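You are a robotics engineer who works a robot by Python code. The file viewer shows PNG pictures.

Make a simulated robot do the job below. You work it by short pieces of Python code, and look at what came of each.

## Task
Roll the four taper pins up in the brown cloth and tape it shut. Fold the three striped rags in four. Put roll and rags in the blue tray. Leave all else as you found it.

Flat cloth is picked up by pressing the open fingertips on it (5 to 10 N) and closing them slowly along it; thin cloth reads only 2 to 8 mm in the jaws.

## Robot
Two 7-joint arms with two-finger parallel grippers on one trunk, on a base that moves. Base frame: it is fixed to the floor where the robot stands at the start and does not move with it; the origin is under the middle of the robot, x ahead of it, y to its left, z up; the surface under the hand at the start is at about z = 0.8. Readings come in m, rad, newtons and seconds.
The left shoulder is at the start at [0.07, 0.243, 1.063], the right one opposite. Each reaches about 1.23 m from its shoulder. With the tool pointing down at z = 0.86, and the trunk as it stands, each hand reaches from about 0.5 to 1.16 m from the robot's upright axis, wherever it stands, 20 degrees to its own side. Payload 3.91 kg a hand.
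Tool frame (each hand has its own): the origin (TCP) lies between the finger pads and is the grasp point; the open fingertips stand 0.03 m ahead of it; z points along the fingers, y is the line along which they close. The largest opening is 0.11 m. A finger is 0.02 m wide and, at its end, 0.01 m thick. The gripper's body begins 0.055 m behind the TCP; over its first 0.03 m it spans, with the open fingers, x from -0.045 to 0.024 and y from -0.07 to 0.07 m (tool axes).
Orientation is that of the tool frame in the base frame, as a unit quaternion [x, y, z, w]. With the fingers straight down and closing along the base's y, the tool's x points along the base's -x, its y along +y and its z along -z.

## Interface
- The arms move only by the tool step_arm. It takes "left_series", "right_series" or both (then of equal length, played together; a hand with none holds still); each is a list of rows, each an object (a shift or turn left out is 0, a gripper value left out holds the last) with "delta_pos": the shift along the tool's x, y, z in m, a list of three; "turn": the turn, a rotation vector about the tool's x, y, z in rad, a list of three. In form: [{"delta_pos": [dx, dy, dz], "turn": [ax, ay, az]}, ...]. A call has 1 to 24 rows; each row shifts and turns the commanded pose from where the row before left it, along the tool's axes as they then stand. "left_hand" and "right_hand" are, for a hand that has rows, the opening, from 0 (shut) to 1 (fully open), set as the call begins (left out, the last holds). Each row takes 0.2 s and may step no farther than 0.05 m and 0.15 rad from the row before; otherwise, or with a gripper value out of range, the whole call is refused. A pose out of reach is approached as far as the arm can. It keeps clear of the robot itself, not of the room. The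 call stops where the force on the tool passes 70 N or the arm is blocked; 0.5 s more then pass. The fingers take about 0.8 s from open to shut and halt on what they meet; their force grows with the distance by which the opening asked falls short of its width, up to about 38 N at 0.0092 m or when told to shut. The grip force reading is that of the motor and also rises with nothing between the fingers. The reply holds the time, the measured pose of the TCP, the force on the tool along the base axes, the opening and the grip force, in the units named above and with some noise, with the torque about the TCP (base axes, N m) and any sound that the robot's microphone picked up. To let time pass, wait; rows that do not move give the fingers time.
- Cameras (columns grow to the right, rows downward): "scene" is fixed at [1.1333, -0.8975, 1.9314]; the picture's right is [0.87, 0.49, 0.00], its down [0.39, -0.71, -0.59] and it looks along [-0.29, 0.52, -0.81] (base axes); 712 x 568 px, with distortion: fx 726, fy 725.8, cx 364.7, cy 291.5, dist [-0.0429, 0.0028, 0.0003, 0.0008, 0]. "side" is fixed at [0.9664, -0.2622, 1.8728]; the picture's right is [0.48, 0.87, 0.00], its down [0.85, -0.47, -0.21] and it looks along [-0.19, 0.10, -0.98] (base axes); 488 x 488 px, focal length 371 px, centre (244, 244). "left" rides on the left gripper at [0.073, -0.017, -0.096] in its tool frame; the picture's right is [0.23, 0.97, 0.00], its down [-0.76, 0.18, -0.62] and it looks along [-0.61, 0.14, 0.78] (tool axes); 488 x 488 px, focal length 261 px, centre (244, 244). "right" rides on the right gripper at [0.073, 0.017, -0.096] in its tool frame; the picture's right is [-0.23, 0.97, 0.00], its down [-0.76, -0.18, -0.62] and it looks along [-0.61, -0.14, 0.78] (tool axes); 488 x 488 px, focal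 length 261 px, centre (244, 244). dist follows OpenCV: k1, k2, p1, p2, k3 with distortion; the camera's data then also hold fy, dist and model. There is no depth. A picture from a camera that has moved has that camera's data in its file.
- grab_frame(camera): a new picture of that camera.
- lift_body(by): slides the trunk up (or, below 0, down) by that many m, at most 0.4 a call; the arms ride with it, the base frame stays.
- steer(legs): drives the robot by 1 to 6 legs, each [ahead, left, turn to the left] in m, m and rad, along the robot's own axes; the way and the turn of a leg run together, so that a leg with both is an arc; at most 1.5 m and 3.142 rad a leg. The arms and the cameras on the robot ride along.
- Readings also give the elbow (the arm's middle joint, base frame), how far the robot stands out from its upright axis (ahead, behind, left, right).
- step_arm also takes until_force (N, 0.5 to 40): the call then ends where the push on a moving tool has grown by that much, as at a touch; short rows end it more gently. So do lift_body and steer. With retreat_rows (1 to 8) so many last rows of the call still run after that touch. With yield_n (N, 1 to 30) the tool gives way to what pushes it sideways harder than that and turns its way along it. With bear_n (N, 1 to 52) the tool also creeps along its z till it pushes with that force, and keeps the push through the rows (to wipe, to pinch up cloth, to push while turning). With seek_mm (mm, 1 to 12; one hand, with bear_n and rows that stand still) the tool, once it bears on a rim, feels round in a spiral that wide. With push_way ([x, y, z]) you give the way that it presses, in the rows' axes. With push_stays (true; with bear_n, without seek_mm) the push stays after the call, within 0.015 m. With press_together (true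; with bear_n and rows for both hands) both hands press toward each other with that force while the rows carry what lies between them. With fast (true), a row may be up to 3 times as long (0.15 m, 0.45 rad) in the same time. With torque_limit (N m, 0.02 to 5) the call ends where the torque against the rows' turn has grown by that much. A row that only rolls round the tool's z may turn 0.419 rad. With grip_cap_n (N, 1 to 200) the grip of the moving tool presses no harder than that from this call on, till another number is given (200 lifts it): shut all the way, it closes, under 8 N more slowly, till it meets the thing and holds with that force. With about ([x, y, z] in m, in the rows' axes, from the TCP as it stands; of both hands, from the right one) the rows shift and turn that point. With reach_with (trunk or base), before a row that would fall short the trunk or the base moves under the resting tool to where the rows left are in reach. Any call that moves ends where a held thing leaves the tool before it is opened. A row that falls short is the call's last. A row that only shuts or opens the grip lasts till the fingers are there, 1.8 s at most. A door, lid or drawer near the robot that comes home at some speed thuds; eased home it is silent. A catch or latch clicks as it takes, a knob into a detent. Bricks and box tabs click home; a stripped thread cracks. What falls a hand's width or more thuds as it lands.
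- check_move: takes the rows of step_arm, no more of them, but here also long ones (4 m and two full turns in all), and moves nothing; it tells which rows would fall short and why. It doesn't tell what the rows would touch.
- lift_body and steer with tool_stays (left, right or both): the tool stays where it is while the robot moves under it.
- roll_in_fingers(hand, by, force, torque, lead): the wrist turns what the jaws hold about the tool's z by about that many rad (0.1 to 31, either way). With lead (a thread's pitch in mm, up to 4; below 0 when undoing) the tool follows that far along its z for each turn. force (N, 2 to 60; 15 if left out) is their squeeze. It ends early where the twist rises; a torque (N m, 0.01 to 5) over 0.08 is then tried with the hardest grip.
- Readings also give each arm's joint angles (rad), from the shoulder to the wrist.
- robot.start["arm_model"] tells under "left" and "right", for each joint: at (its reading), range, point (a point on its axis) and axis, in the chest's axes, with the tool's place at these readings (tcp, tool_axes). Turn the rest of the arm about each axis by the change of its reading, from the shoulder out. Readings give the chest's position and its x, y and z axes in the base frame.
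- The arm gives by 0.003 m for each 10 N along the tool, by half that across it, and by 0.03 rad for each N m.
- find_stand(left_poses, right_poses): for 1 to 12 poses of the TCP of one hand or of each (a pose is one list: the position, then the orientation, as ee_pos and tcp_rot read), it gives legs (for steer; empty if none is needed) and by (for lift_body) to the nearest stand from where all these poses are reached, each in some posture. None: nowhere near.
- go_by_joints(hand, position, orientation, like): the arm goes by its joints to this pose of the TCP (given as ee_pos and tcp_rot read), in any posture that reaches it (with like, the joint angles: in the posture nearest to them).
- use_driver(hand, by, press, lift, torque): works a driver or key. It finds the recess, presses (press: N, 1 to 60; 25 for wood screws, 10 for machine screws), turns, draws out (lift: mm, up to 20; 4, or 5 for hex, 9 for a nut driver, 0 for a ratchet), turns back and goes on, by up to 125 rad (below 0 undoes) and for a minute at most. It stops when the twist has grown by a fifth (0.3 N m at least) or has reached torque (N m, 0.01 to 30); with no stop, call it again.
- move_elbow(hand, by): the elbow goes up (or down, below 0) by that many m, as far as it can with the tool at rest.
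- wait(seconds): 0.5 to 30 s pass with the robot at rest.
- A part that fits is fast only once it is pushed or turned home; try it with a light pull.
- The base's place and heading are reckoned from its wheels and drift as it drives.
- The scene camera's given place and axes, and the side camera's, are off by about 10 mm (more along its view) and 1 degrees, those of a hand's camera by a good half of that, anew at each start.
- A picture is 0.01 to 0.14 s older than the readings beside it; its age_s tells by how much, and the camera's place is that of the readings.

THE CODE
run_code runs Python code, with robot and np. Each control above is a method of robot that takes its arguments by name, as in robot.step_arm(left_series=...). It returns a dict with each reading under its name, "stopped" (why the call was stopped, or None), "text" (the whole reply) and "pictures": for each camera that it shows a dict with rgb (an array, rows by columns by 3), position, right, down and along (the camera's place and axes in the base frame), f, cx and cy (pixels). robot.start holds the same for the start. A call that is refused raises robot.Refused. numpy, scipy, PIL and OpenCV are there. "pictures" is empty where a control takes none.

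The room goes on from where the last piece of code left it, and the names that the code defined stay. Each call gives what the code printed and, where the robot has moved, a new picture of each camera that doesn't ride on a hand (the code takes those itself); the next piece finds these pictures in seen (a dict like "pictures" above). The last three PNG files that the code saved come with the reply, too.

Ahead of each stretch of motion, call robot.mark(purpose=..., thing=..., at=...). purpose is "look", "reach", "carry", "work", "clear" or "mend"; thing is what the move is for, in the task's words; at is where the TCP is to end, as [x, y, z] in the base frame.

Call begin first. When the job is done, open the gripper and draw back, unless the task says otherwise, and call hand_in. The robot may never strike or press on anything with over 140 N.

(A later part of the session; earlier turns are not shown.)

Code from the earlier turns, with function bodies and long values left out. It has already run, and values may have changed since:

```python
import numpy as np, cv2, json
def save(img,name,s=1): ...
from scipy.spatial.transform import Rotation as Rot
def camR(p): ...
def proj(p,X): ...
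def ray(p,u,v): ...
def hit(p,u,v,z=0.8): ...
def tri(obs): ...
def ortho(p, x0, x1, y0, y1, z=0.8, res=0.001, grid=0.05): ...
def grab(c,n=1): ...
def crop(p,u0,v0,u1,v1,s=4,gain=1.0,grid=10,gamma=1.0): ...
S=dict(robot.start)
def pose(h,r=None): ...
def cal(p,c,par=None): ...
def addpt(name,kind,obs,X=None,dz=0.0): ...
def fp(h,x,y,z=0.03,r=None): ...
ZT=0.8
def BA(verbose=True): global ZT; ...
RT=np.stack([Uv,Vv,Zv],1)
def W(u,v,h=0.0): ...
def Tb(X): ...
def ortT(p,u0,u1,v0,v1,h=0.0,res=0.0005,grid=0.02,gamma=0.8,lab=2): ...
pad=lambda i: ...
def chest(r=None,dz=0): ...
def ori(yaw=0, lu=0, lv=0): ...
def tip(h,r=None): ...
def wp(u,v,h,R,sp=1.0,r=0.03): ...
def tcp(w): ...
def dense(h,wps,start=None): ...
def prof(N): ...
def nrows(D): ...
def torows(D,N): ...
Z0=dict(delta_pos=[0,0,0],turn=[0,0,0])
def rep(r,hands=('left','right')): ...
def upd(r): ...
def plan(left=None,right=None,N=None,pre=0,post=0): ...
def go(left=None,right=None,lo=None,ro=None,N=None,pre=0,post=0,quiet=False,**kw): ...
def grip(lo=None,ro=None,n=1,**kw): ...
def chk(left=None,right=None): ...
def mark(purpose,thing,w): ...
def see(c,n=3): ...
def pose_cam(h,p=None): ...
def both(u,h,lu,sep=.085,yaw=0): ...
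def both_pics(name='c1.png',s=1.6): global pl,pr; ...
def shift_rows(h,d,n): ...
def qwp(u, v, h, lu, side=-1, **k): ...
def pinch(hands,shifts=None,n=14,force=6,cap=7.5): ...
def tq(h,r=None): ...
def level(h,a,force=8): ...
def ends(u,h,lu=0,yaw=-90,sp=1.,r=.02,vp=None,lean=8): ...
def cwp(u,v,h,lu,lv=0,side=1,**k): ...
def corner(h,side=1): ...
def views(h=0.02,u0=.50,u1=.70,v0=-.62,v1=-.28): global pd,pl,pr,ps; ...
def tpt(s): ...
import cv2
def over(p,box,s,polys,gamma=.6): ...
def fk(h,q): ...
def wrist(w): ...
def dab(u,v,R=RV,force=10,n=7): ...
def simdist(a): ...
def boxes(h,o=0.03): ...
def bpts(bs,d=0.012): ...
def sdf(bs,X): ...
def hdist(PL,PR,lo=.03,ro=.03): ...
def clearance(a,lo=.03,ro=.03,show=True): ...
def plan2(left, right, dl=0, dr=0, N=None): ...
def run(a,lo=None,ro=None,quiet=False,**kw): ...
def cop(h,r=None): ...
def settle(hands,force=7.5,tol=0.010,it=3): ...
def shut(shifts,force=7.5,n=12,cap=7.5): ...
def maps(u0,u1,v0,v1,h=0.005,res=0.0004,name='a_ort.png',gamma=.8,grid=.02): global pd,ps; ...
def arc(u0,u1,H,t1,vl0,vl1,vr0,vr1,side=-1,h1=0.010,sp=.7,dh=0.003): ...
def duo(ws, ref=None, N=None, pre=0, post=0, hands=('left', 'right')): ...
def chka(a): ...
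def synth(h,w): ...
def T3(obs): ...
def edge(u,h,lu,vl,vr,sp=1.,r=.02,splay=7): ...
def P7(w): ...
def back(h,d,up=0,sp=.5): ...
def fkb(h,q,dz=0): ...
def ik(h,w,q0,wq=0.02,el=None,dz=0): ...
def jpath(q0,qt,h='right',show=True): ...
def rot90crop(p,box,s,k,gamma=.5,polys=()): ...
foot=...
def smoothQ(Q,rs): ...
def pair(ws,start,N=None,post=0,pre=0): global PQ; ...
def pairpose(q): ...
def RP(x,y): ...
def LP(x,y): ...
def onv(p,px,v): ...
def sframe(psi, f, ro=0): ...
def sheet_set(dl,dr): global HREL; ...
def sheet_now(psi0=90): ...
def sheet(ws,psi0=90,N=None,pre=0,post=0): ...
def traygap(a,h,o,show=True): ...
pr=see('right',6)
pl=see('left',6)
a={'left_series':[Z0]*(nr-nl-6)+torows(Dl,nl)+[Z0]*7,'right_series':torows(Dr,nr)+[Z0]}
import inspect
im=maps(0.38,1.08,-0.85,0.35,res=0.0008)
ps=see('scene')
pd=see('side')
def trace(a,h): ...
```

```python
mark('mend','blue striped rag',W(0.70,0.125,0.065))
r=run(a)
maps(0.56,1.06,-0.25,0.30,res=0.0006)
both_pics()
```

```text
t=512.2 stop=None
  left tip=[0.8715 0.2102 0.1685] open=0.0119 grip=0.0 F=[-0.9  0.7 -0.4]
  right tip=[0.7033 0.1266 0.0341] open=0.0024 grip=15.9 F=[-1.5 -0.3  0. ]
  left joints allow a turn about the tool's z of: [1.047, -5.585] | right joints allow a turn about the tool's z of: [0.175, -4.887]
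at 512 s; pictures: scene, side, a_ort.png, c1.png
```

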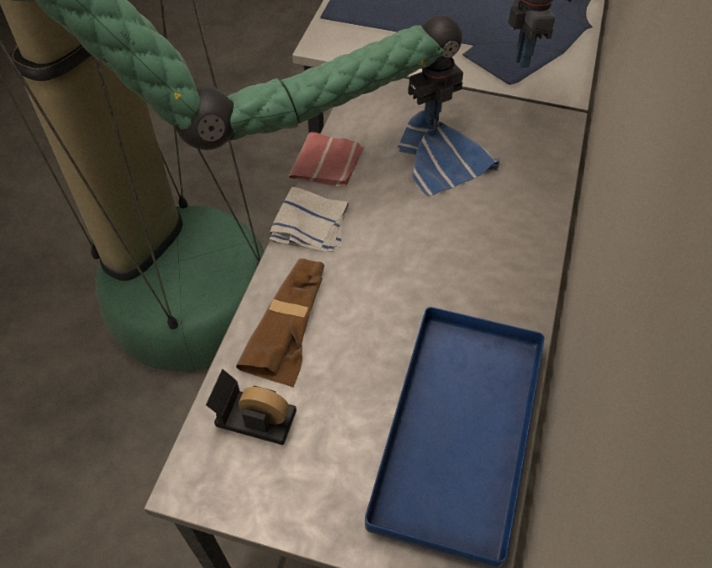

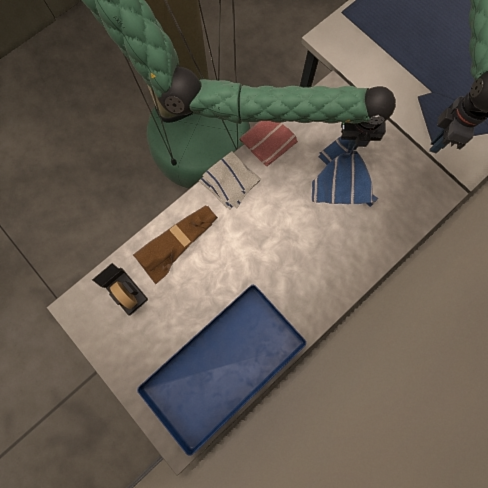

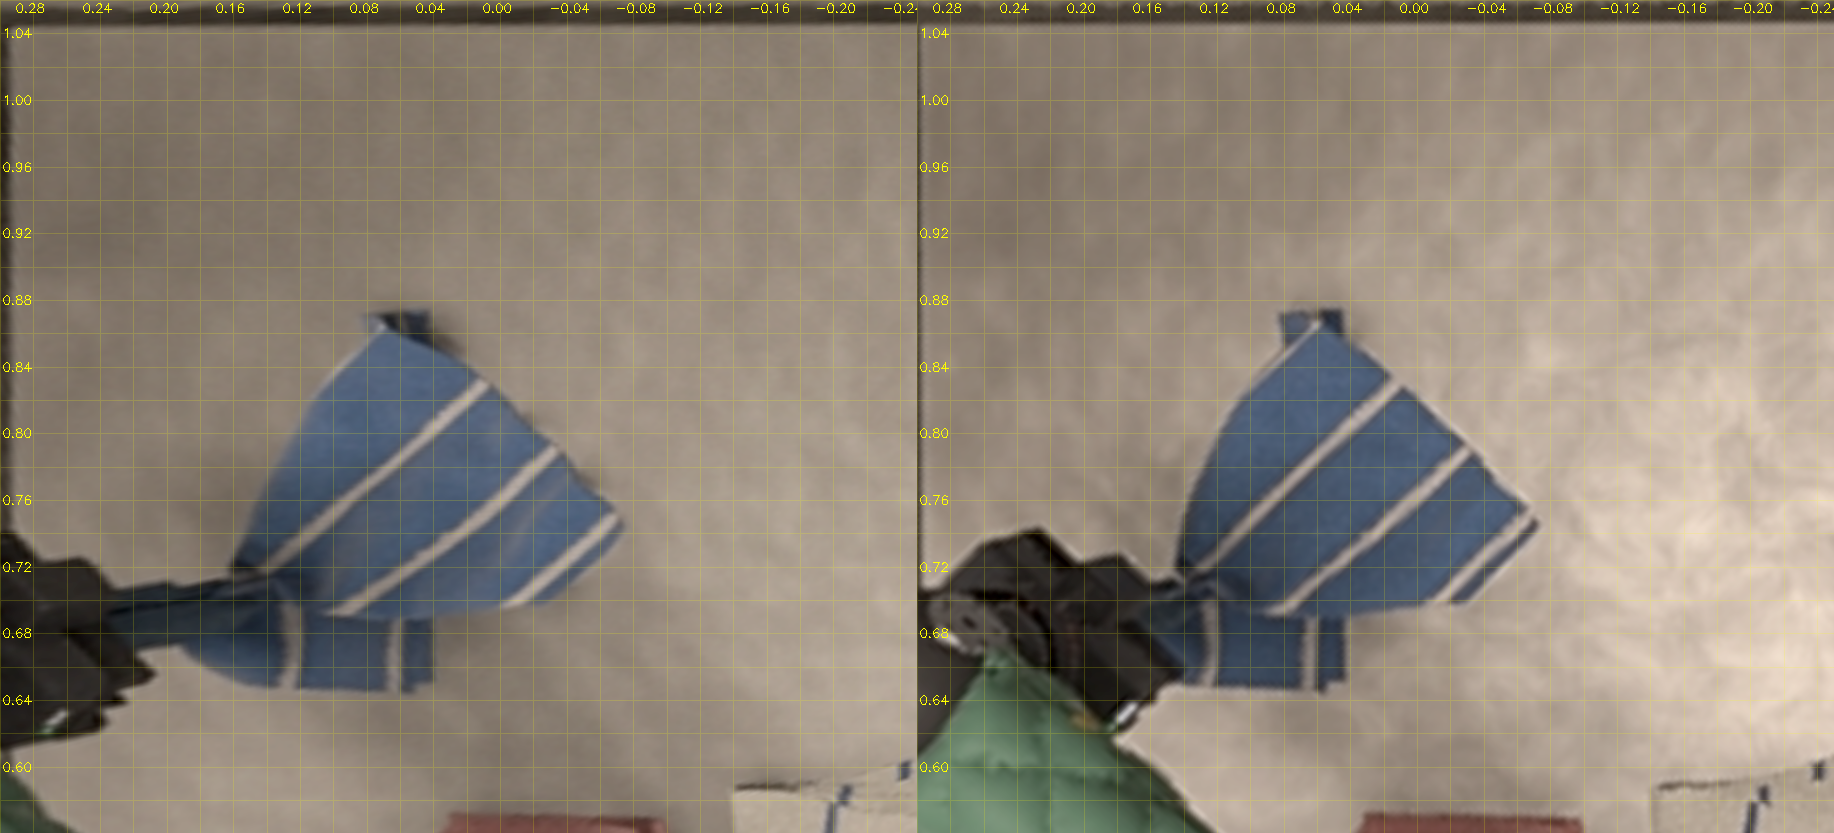

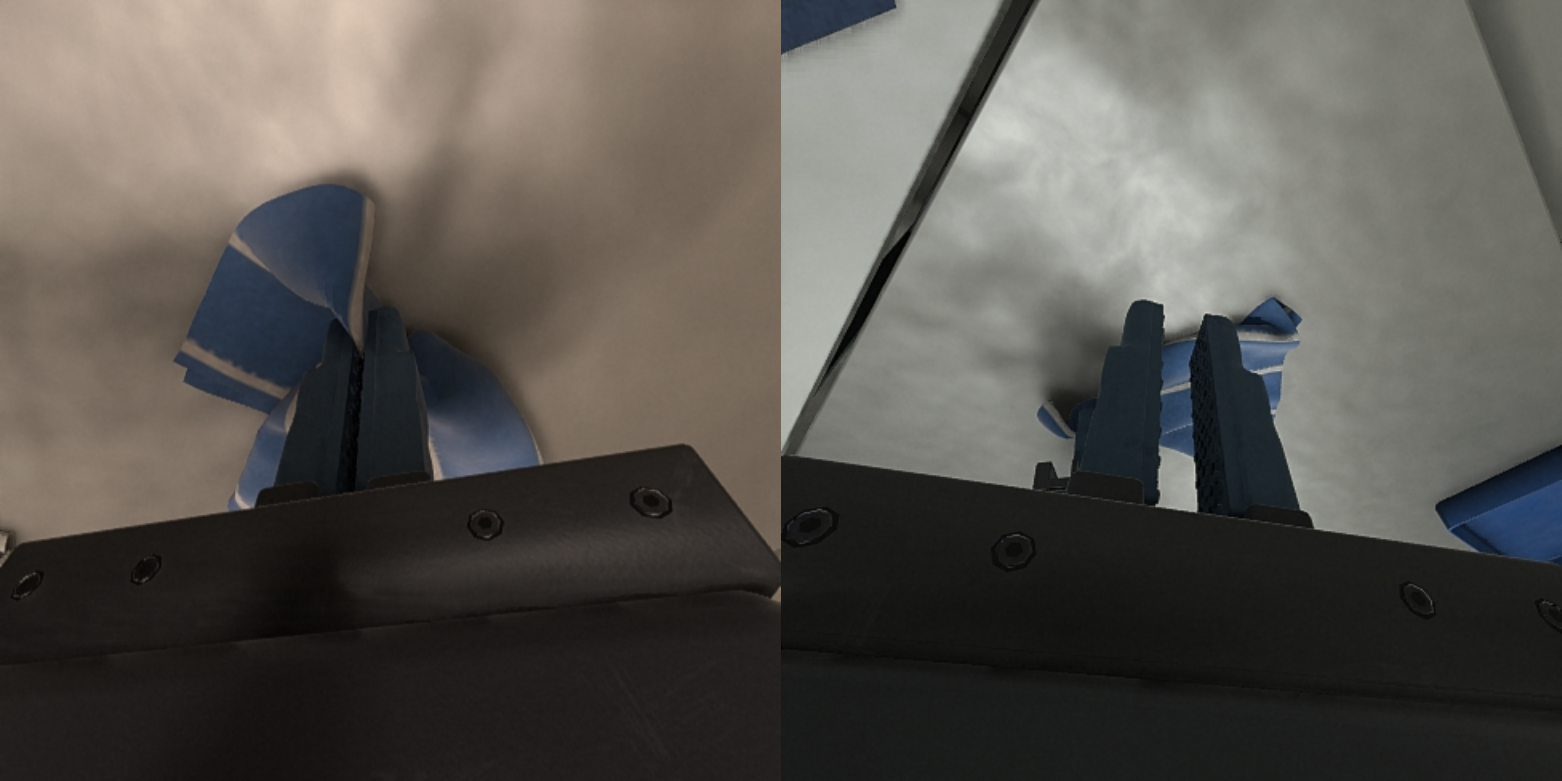

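```python
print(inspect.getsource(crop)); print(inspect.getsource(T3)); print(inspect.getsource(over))
A=crop(pr,100,100,280,280,s=5,gamma=.6); B=crop(pl,150,170,340,300,s=5,gamma=.6)
print(type(A), getattr(A,'shape',getattr(A,'size',None)))
```

```text
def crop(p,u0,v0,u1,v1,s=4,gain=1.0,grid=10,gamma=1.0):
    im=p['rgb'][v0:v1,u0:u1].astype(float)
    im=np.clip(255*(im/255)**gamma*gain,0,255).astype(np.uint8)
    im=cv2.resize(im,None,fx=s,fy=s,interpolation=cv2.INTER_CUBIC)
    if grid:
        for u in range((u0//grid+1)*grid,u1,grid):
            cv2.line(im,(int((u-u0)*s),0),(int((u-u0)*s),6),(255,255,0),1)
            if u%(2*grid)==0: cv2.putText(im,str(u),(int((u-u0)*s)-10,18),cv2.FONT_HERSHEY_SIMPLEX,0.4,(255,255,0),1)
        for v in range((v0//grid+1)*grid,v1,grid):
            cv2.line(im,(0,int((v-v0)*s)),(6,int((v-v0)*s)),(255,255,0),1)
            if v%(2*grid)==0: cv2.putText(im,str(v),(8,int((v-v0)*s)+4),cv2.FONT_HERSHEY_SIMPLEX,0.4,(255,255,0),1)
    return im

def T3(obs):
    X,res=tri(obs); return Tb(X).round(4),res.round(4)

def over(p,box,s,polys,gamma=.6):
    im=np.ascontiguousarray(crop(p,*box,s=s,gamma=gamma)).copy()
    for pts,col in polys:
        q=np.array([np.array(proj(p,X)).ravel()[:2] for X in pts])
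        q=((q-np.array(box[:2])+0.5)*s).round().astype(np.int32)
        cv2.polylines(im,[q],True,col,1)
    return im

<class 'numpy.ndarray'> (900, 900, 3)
at 512 s; pictures: none, as the robot has not moved
```

```python
A=crop(pr,100,100,280,280,s=5,gamma=.6); B=crop(pl,150,150,330,330,s=5,gamma=.6)
save(np.hstack([A,B]),'c1.png')
A=crop(ps,390,95,510,205,s=8,gamma=.7); B=crop(pd,300,120,410,230,s=8,gamma=.7)
save(np.hstack([A,B]),'c2.png')
```

```text
at 512 s; pictures: c1.png, c2.png
```

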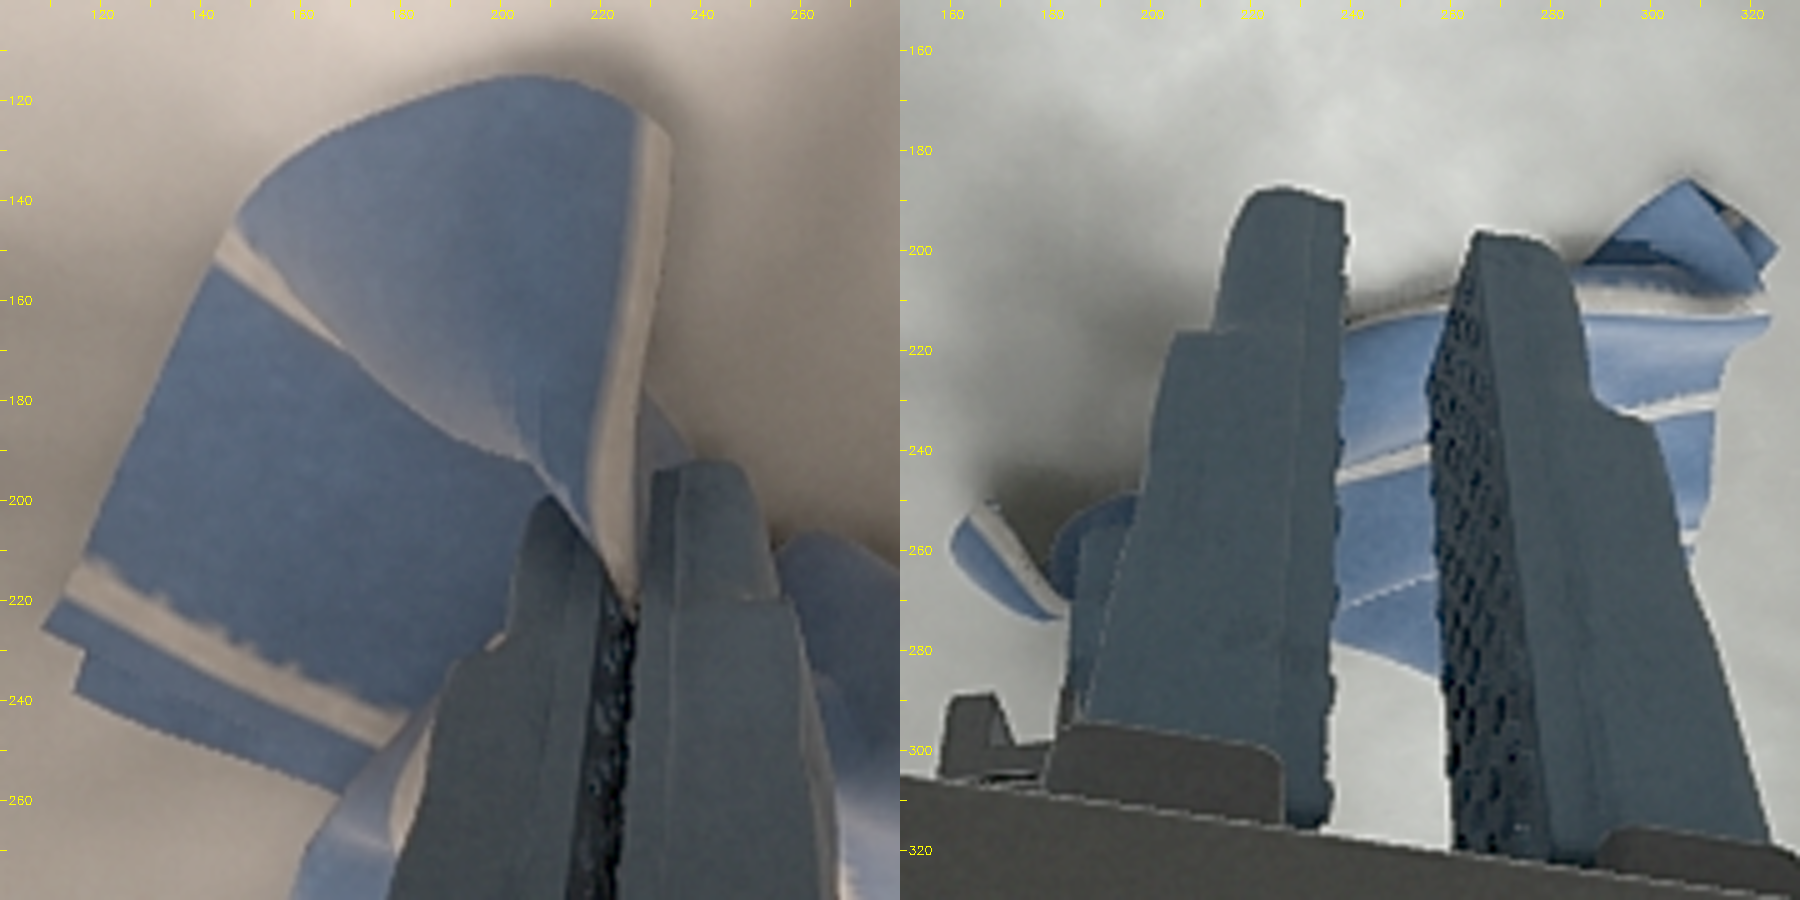

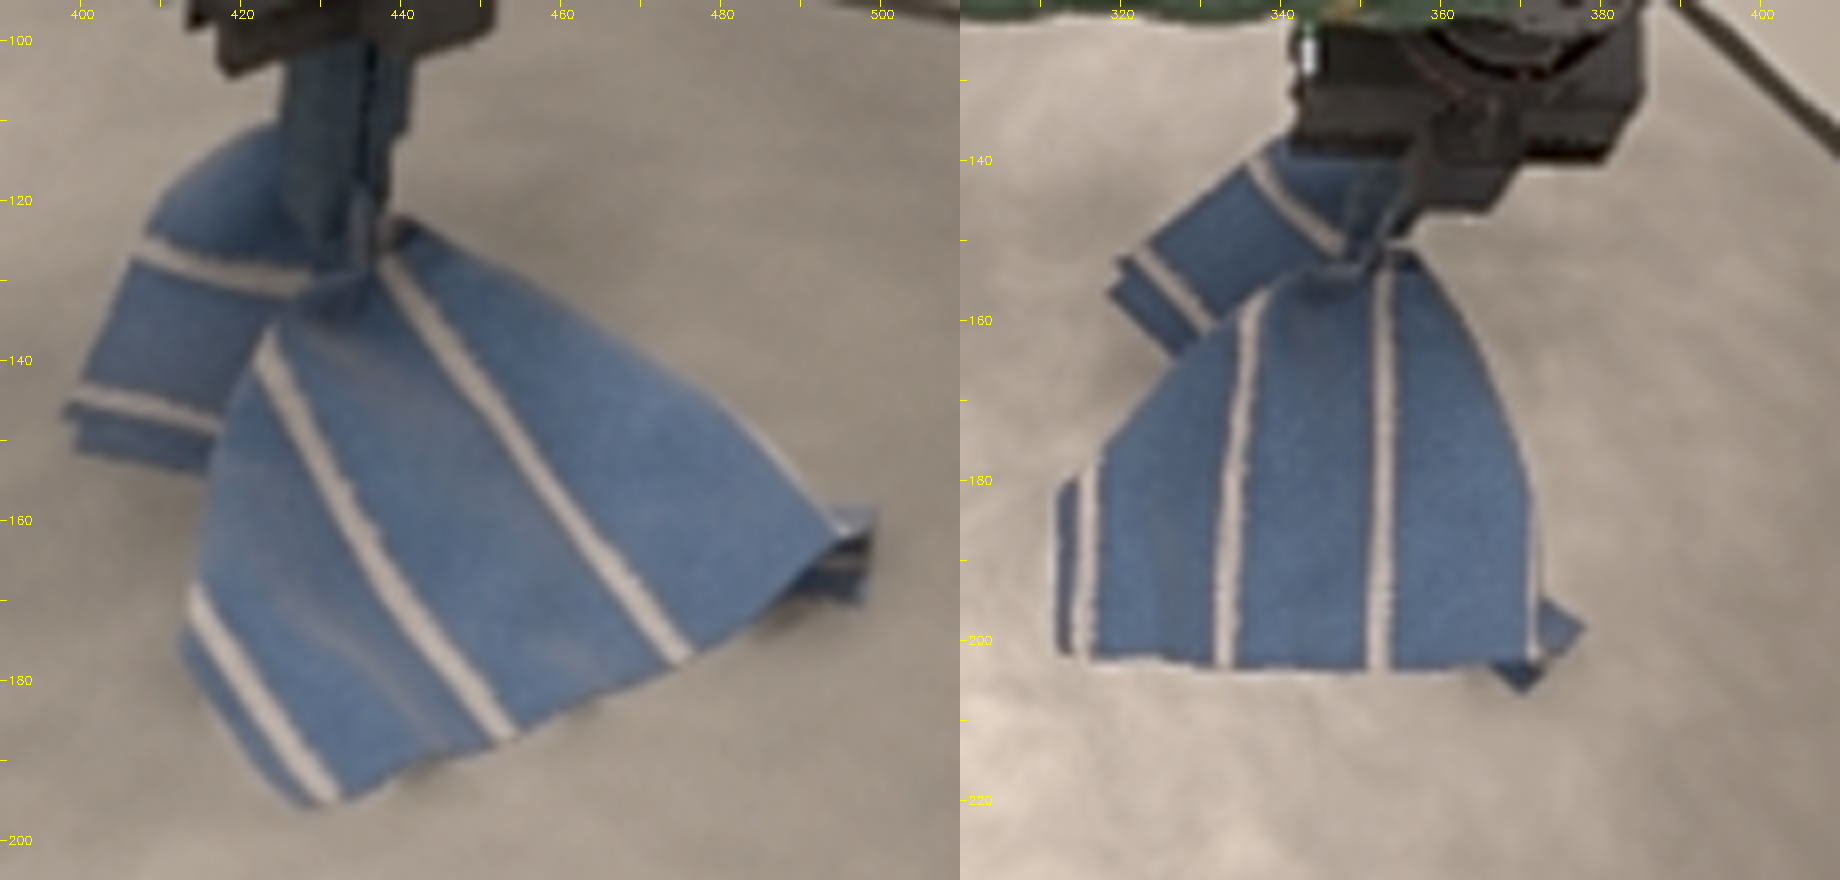

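```python
print('front end',T3([(pr,231,125.5),(pl,166.5,251.5)]))
print('ridge at finger',T3([(pr,224,220),(pl,181,272)]))
print('trail mid',T3([(ps,475.3,177.5),(pd,352.3,203.3),(pl,313.5,229.5)]))
print('trail mid 2',T3([(ps,475.3,177.5),(pd,352.3,203.3)]))
for nm,a_,b_ in [('s3',(475.3,177.5),(352.3,203.3)),('s4',(453.3,187.2),(333,203.3)),('s5',(431.3,194.8),(315.5,202.5)),('corner',(427,196),(311.8,202)),('s2',(495.5,162),(371.7,202.3))]:
    print(nm,Tb(hit(ps,*a_,ZT+.005)).round(4),Tb(hit(pd,*b_,ZT+.005)).round(4))
print('left cam s3',Tb(hit(pl,313.5,229.5,ZT+.005)).round(4))
for h in('left','right'):
    P,R=pose(h); print(h,(RT.T@R.as_matrix()).round(2).tolist())
print({k:v for k,v in S.items() if 'elbow' in k})
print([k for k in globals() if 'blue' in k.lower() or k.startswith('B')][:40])
```

```text
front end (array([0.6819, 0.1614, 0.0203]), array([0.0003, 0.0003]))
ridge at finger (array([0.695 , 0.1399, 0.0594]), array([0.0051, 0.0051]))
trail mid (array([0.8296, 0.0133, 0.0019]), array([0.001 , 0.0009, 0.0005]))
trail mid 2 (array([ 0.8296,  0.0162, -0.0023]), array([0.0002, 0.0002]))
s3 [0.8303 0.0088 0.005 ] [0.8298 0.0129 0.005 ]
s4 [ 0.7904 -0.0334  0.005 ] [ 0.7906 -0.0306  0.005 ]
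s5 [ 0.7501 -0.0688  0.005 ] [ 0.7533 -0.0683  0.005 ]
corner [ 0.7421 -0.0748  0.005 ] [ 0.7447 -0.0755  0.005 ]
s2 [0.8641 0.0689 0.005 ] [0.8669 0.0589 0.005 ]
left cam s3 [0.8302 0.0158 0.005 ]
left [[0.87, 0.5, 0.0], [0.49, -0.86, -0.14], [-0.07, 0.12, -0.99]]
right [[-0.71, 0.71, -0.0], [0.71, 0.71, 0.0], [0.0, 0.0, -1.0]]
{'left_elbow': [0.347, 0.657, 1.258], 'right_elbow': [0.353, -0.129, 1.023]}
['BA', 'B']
at 512 s; pictures: none, as the robot has not moved
```

```python
p0=robot.start['pictures']; print(p0.keys())
s0=cal(p0['scene'],'scene'); d0=cal(p0['side'],'side')
save(np.hstack([ortT(s0,0.44,1.06,-0.4,0.32,h=.005,res=.0008),ortT(d0,0.44,1.06,-0.4,0.32,h=.005,res=.0008)]),'a_ort.png')
```

```text
dict_keys(['scene', 'right', 'left', 'side'])
at 512 s; pictures: a_ort.png
```

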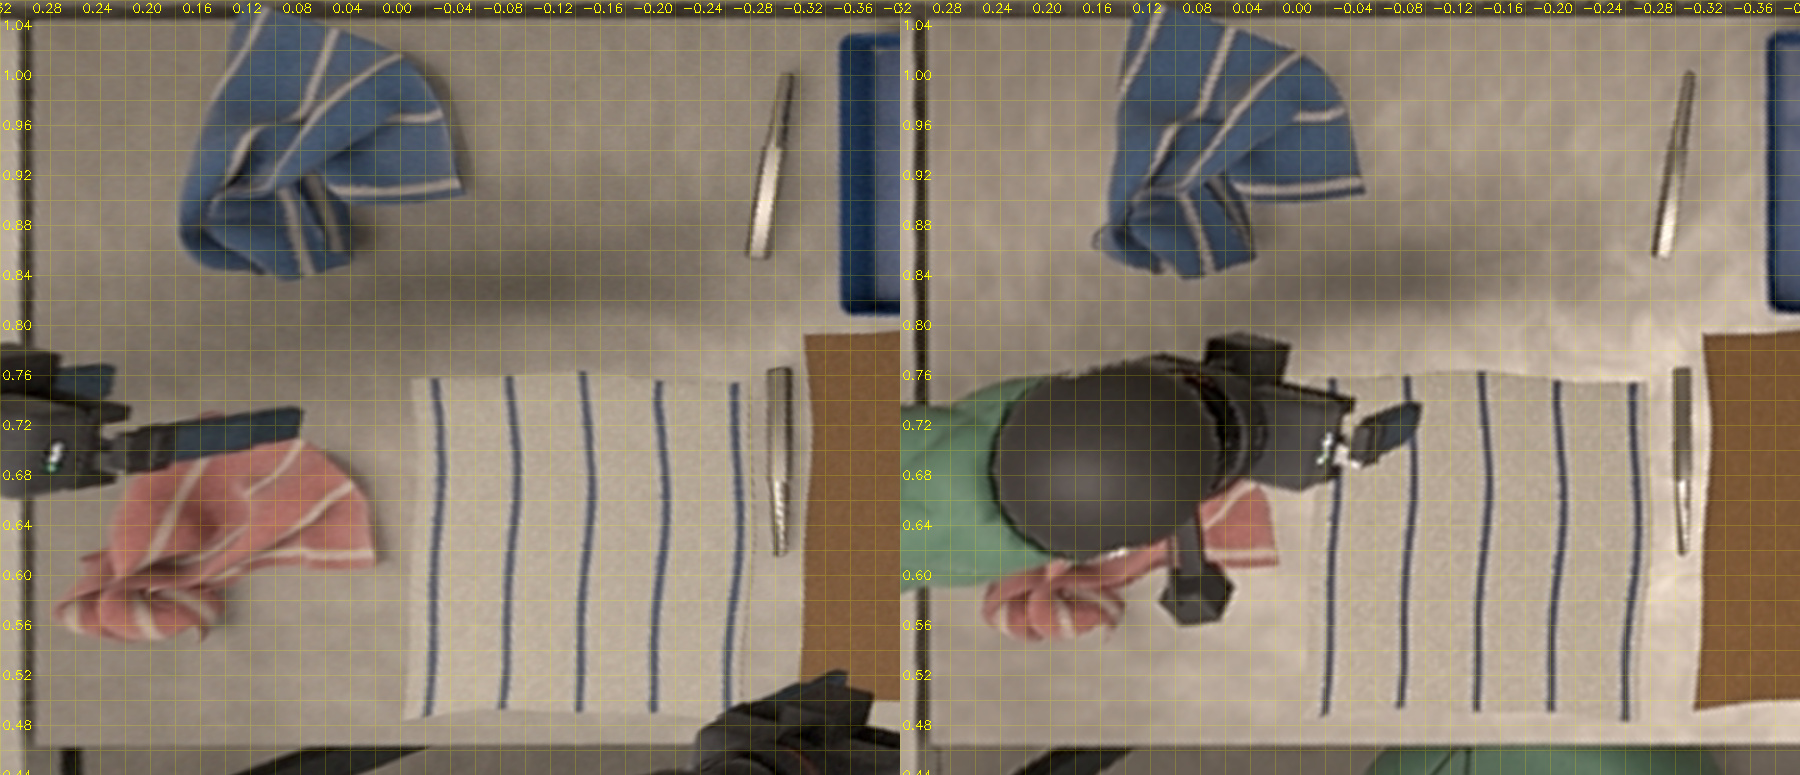

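```python
eh=np.radians(47.4); E=np.array([np.cos(eh),np.sin(eh)]); Nin=np.array([-E[1],E[0]])
pc=np.array([0.830,0.013])+0.004*E+0.006*Nin; print(pc)
yl=47.4-90-180
RL=ori(yl,8*-Nin[0],8*-Nin[1])
P,R=pose('right'); tr=tip('right')
ax=RT@np.array([Nin[0],Nin[1],0]); Rr=Rot.from_rotvec(ax*np.radians(-30))*R
print('right z',RT.T@Rr.apply([0,0,1]))
a=plan(left=[wp(pc[0]+0.01,pc[1]+0.02,0.10,RL,sp=.9),wp(pc[0],pc[1],0.035,RL,sp=.6)],right=[wp(tr[0],tr[1],tr[2],Rr)])
chka(a); clearance(a,0.036,0.003)
```

```text
[0.82829092 0.02000564]
right z [ 0.33751993  0.37062027 -0.86528661]
13 rows: every row is in reach
hand gap mm [88 82 75 67 62 60 61 65 70 74 80 82 84] | body low [0.116 0.072] max u [0.978 0.783]
at 512 s; pictures: scene, side
```

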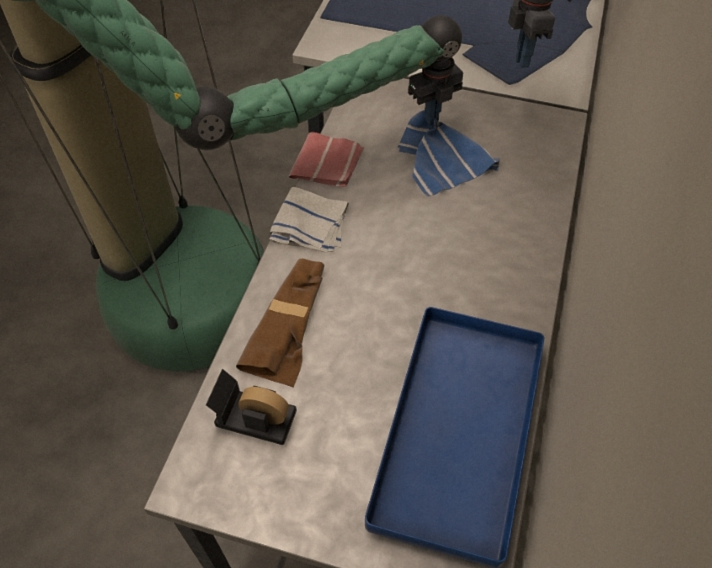

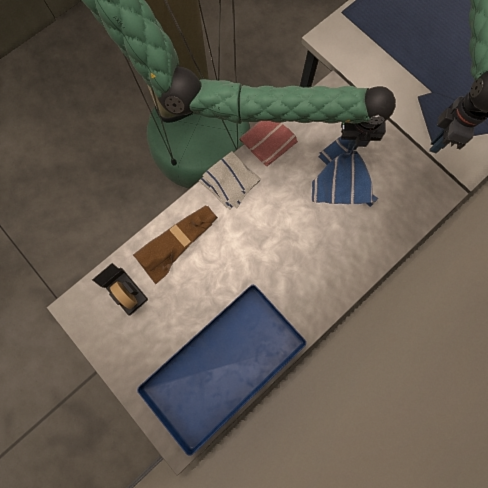

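```python
RL=Rot.from_rotvec(RT@np.array([E[0],E[1],0])*np.radians(8))*ori(yl)
print('left axes',(RT.T@RL.as_matrix()).round(3))
a=plan(left=[wp(pc[0]+0.01,pc[1]+0.02,0.10,RL,sp=.9),wp(pc[0],pc[1],0.025,RL,sp=.6)],right=[wp(tr[0],tr[1],tr[2],Rr)])
ok=chka(a); D=clearance(a,0.036,0.003)
zb=RT.T@RL.apply([0,0,1])
if ok and D.min()>0.04 and zb[0]<0:
    mark('mend','blue striped rag',W(pc[0],pc[1],0.035))
    r=run(a,lo=0.036)
    both_pics()
    im=over(pl,(140,100,340,300),4,[(f,(255,0,0)) for f in foot('left',0.036)]); save(im,'c2.png')
    print(S['left_elbow'],S['right_elbow'])
```

```text
left axes [[ 0.729 -0.677 -0.102]
 [-0.67  -0.736  0.094]
 [-0.139 -0.    -0.99 ]]
13 rows: every row is in reach
hand gap mm [88 82 74 66 62 60 61 66 71 76 80 83 85] | body low [0.106 0.072] max u [0.978 0.783]
t=516.0 stop=None
  left tip=[0.8278 0.0186 0.0267] open=0.0359 grip=0.1 F=[-0.5  0.4 -0.7]
  right tip=[0.7028 0.125  0.0349] open=0.0024 grip=15.8 F=[-1.3 -0.3  0.2]
  left joints allow a turn about the tool's z of: [0.175, -4.887] | right joints allow a turn about the tool's z of: [0.349, -6.283]
[0.459, 0.501, 1.196] [0.28, -0.207, 0.973]
at 516 s; pictures: scene, side, c1.png, c2.png
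```

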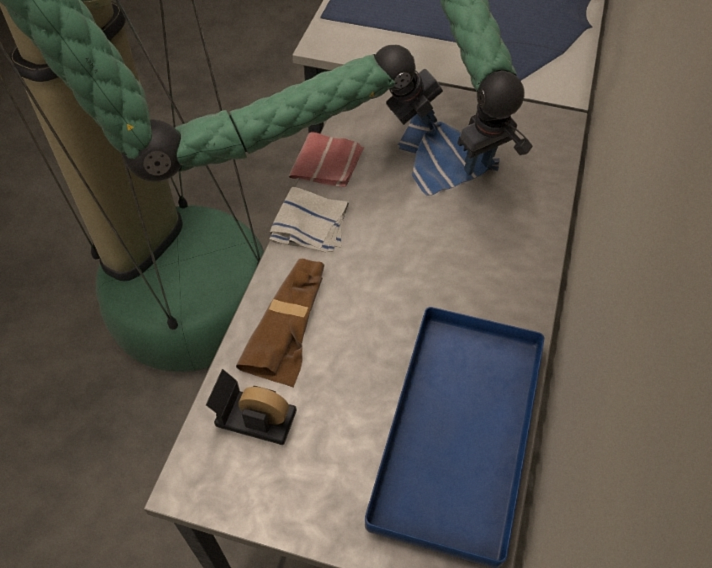

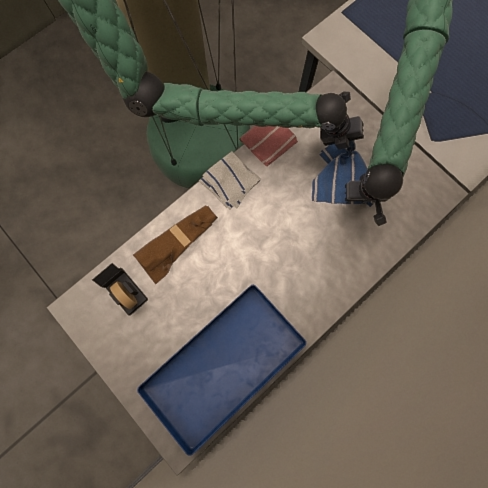

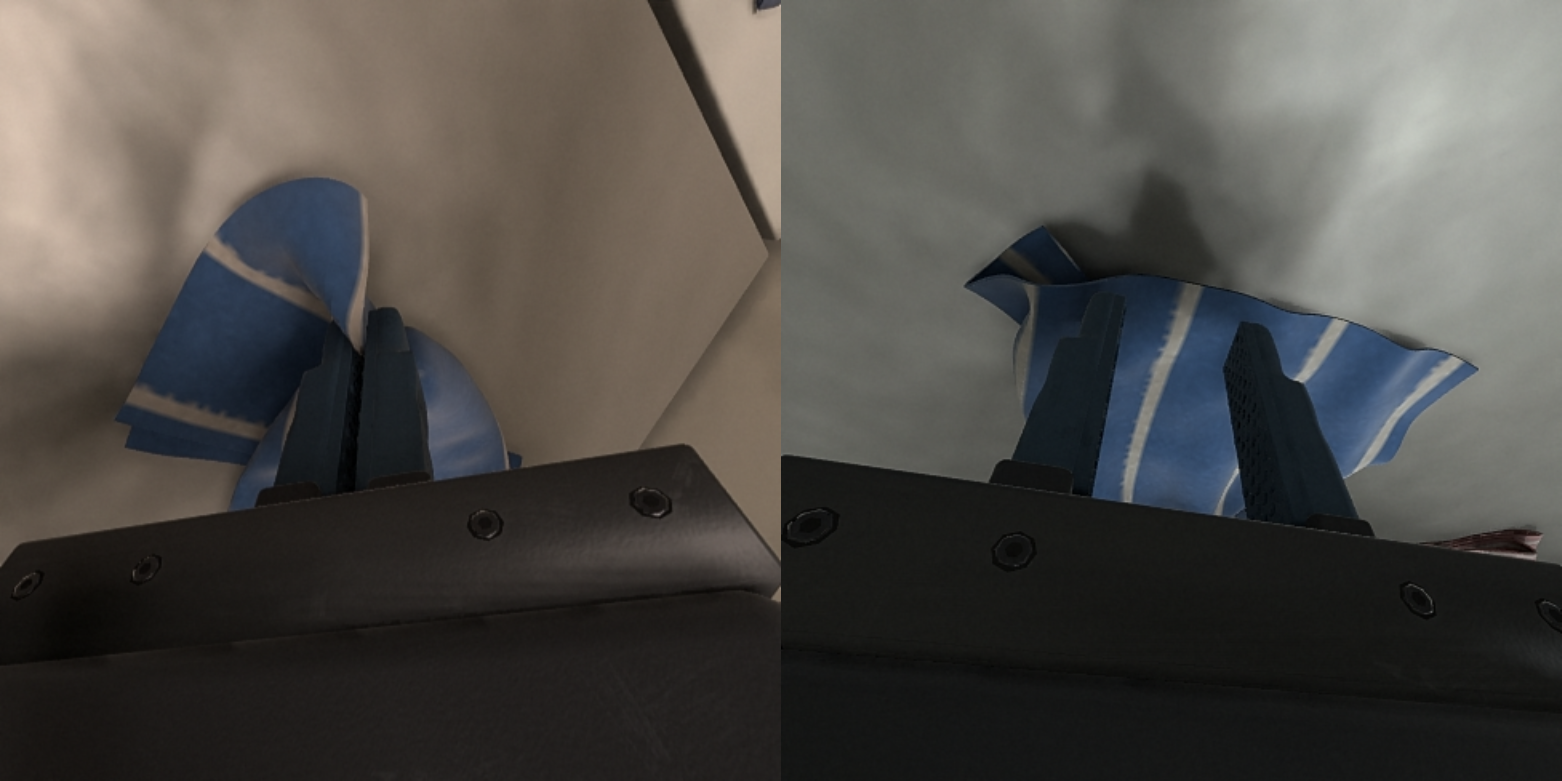

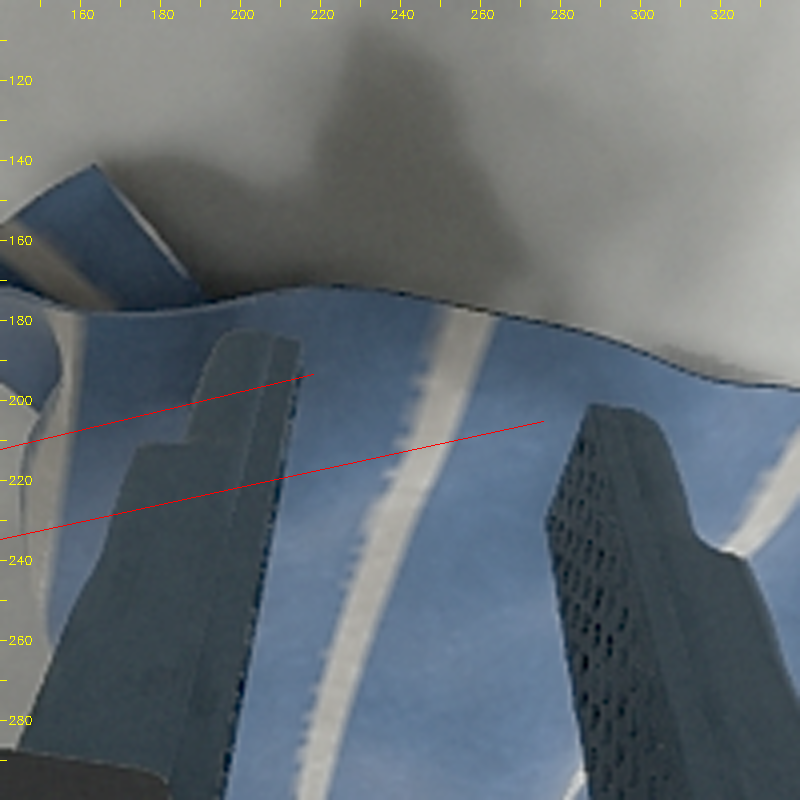

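```python
im=over(pl,(140,100,340,300),4,foot('left',0.036)); save(im,'c2.png')
for px in [(257,178),(222,171),(290,185),(349,198.5)]: print(px,Tb(hit(pl,*px,ZT+.005)).round(4))
print(T3([(pl,257,178),(ps,475.3,177.5),(pd,352.3,203.3)]))
```

```text
(257, 178) [0.8311 0.0129 0.005 ]
(222, 171) [0.8442 0.0279 0.005 ]
(290, 185) [ 0.818  -0.0016  0.005 ]
(349, 198.5) [ 0.7927 -0.0287  0.005 ]
(array([0.8295, 0.0141, 0.0009]), array([0.0006, 0.0009, 0.0007]))
at 516 s; pictures: c2.png
```

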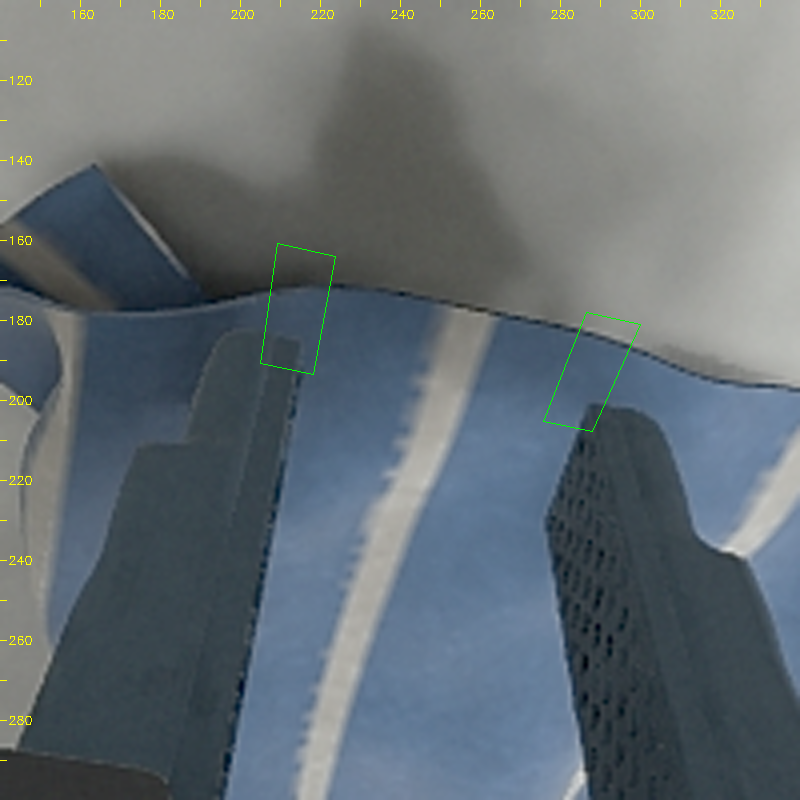

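```python
pc=np.array([0.8305,0.0135])+0.0035*E+0.008*Nin; RL=ori(yl)
a=plan(left=[wp(pc[0],pc[1],0.0065,RL,sp=.2)]); a['right_series']=[Z0]*len(a['left_series'])
ok=chka(a); D=clearance(a,0.036,0.003); a.pop('right_series')
if ok and D.min()>0.03:
    mark('mend','blue striped rag',W(pc[0],pc[1],0.035))
    r=run(a)
    g=settle(['left']); print(g)
    if g:
        r=shut({'left':[0,0,0]})
    both_pics()
```

```text
4 rows: every row is in reach
hand gap mm [83 78 70 66] | body low [0.092 0.073] max u [0.943 0.749]
t=517.1 stop=None
  left tip=[0.827  0.0224 0.0064] open=0.0359 grip=0.1 F=[-0.2  0.9 -0.3]
  left joints allow a turn about the tool's z of: [0.175, -4.014]
{'left': (np.float64(-0.0178), np.float64(0.0089), np.float64(9.6), np.float64(0.005))}
{'left': (np.float64(-0.013), np.float64(0.0176), np.float64(6.9), np.float64(0.0049))}
{'left': (np.float64(-0.0054), np.float64(0.0162), np.float64(7.7), np.float64(0.0049))}
True
t=524.0 stop=None
  left tip=[0.8279 0.0221 0.0049] open=0.0027 grip=8.7 F=[-0.6  0.9  8. ]
  left joints allow a turn about the tool's z of: [0.175, -3.665]
at 524 s; pictures: scene, side, c1.png
```

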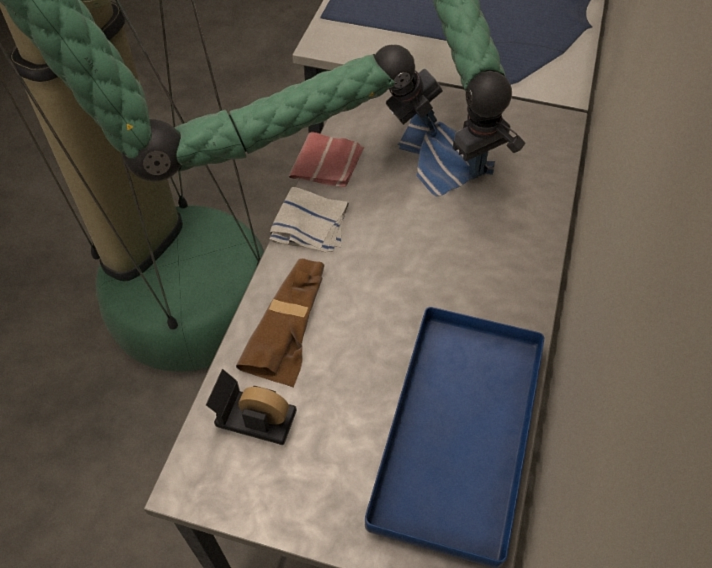

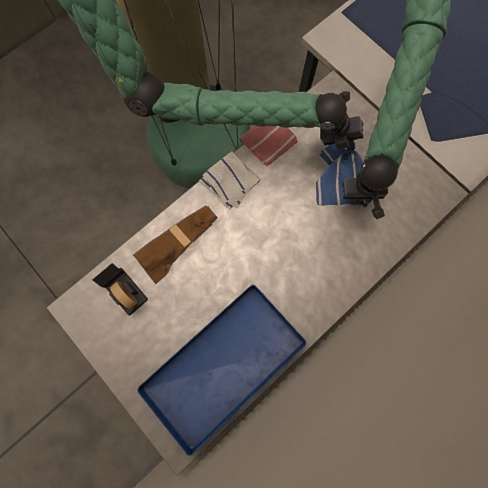

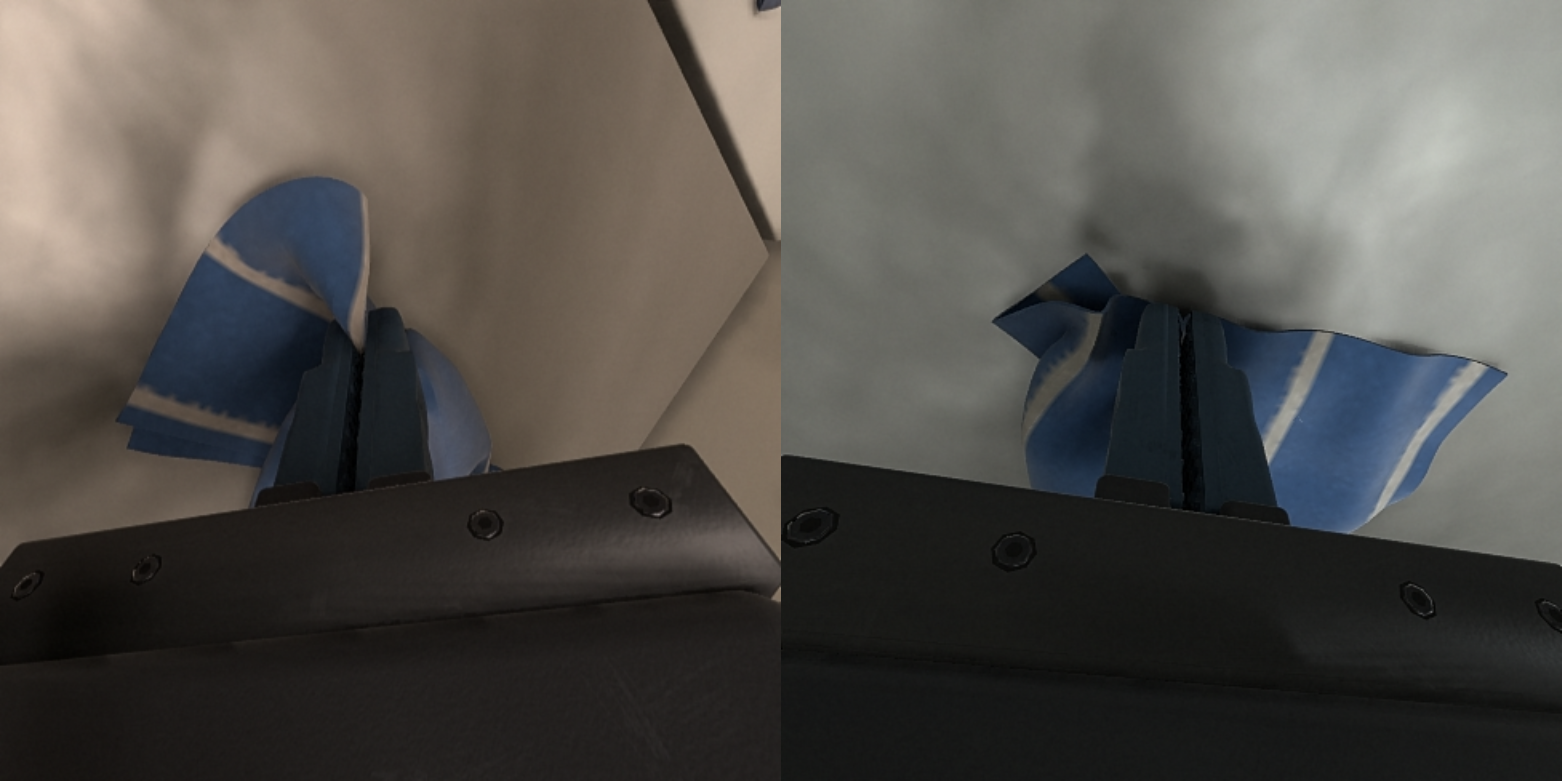

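```python
st=dict(psi=-40,yl=-222.6,yr=-45,s=0,f=0,g=0,dh=-0.03)
def Y(psi,**k): return dict(psi=psi,yl=psi-180,yr=psi,**k)
ws=[Y(5,u=0.755,v=0.075,h=0.165,sep=0.19,s=5,dh=0,sp=.55,r=.02),Y(90,u=0.68,v=0.09,h=0.175,sep=0.194,r=.03),Y(180,u=0.543,v=0.085,h=0.168,sep=0.194)]
a=pair(ws,st); ok=chka(a); D=clearance(a,.003,.003)
print(trace(a,'left').round(3)[::3]); print(trace(a,'right').round(3)[::3])
print(np.linalg.norm(trace(a,'left')-trace(a,'right'),axis=1).round(3))
```

```text
30 rows: every row is in reach
hand gap mm [ 72  80  87  94  99 105 111 114 115 116 116 117 117 118 118 118 119 119
 119 119 119 119 119 119 119 119 119 119 119 119] | body low [0.101 0.086] max u [0.968 0.777]
[[0.831 0.025 0.017]
 [0.844 0.048 0.083]
 [0.849 0.077 0.149]
 [0.825 0.118 0.167]
 [0.781 0.154 0.17 ]
 [0.724 0.179 0.173]
 [0.657 0.185 0.174]
 [0.584 0.172 0.173]
 [0.518 0.143 0.171]
 [0.466 0.105 0.169]]
[[ 0.698  0.122  0.044]
 [ 0.676  0.101  0.099]
 [ 0.662  0.073  0.152]
 [ 0.651  0.039  0.167]
 [ 0.653  0.011  0.17 ]
 [ 0.666 -0.005  0.173]
 [ 0.679 -0.007  0.174]
 [ 0.683  0.005  0.173]
 [ 0.676  0.031  0.171]
 [ 0.656  0.066  0.169]]
[0.167 0.17  0.173 0.177 0.18  0.184 0.187 0.189 0.19  0.191 0.191 0.192
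 0.192 0.192 0.193 0.193 0.193 0.194 0.194 0.194 0.194 0.194 0.194 0.194
 0.194 0.194 0.194 0.194 0.194 0.194]
at 524 s; pictures: scene, side
```

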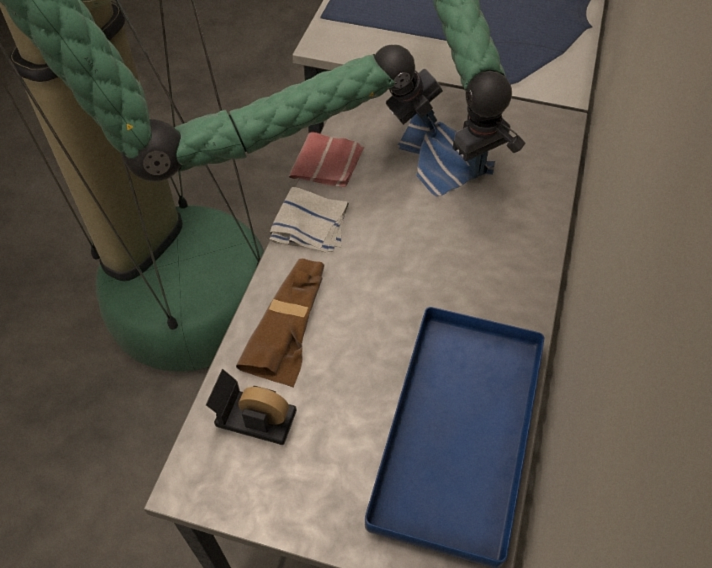

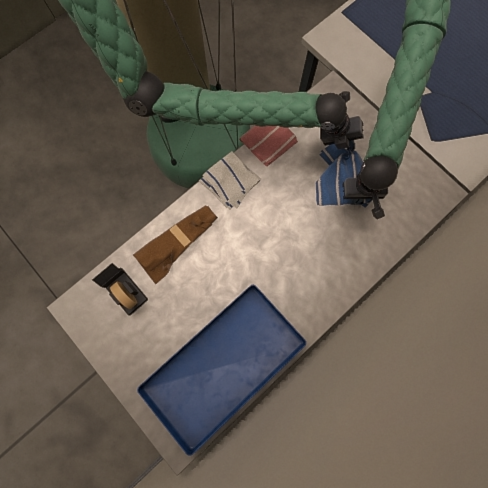

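```python
ws=[Y(5,u=0.755,v=0.075,h=0.165,sep=0.186,s=5,dh=0,sp=.55,r=.02),Y(90,u=0.68,v=0.09,h=0.175,sep=0.188,r=.03)]
a=pair(ws,st); D=clearance(a,.003,.003,show=False)
if D.min()>.04:
    mark('mend','blue striped rag',W(0.68,0.184,0.205))
    r=run(a,lo=0,ro=0,grip_cap_n=200)
    both_pics()
    ps=see('scene'); pd=see('side')
    save(np.hstack([crop(ps,350,20,520,190,s=5,gamma=.7),crop(pd,270,60,440,230,s=5,gamma=.7)]),'c2.png')
```

```text
t=529.0 stop=None
  left tip=[0.6798 0.1853 0.1711] open=0.0024 grip=37.9 F=[-0.6 -0.1 -0.8]
  right tip=[ 0.6801 -0.0043  0.1744] open=0.0024 grip=15.5 F=[-1.3  0.8 -0.2]
  left joints allow a turn about the tool's z of: [2.443, -4.014] | right joints allow a turn about the tool's z of: [4.014, -2.618]
at 529 s; pictures: scene, side, c1.png, c2.png
```

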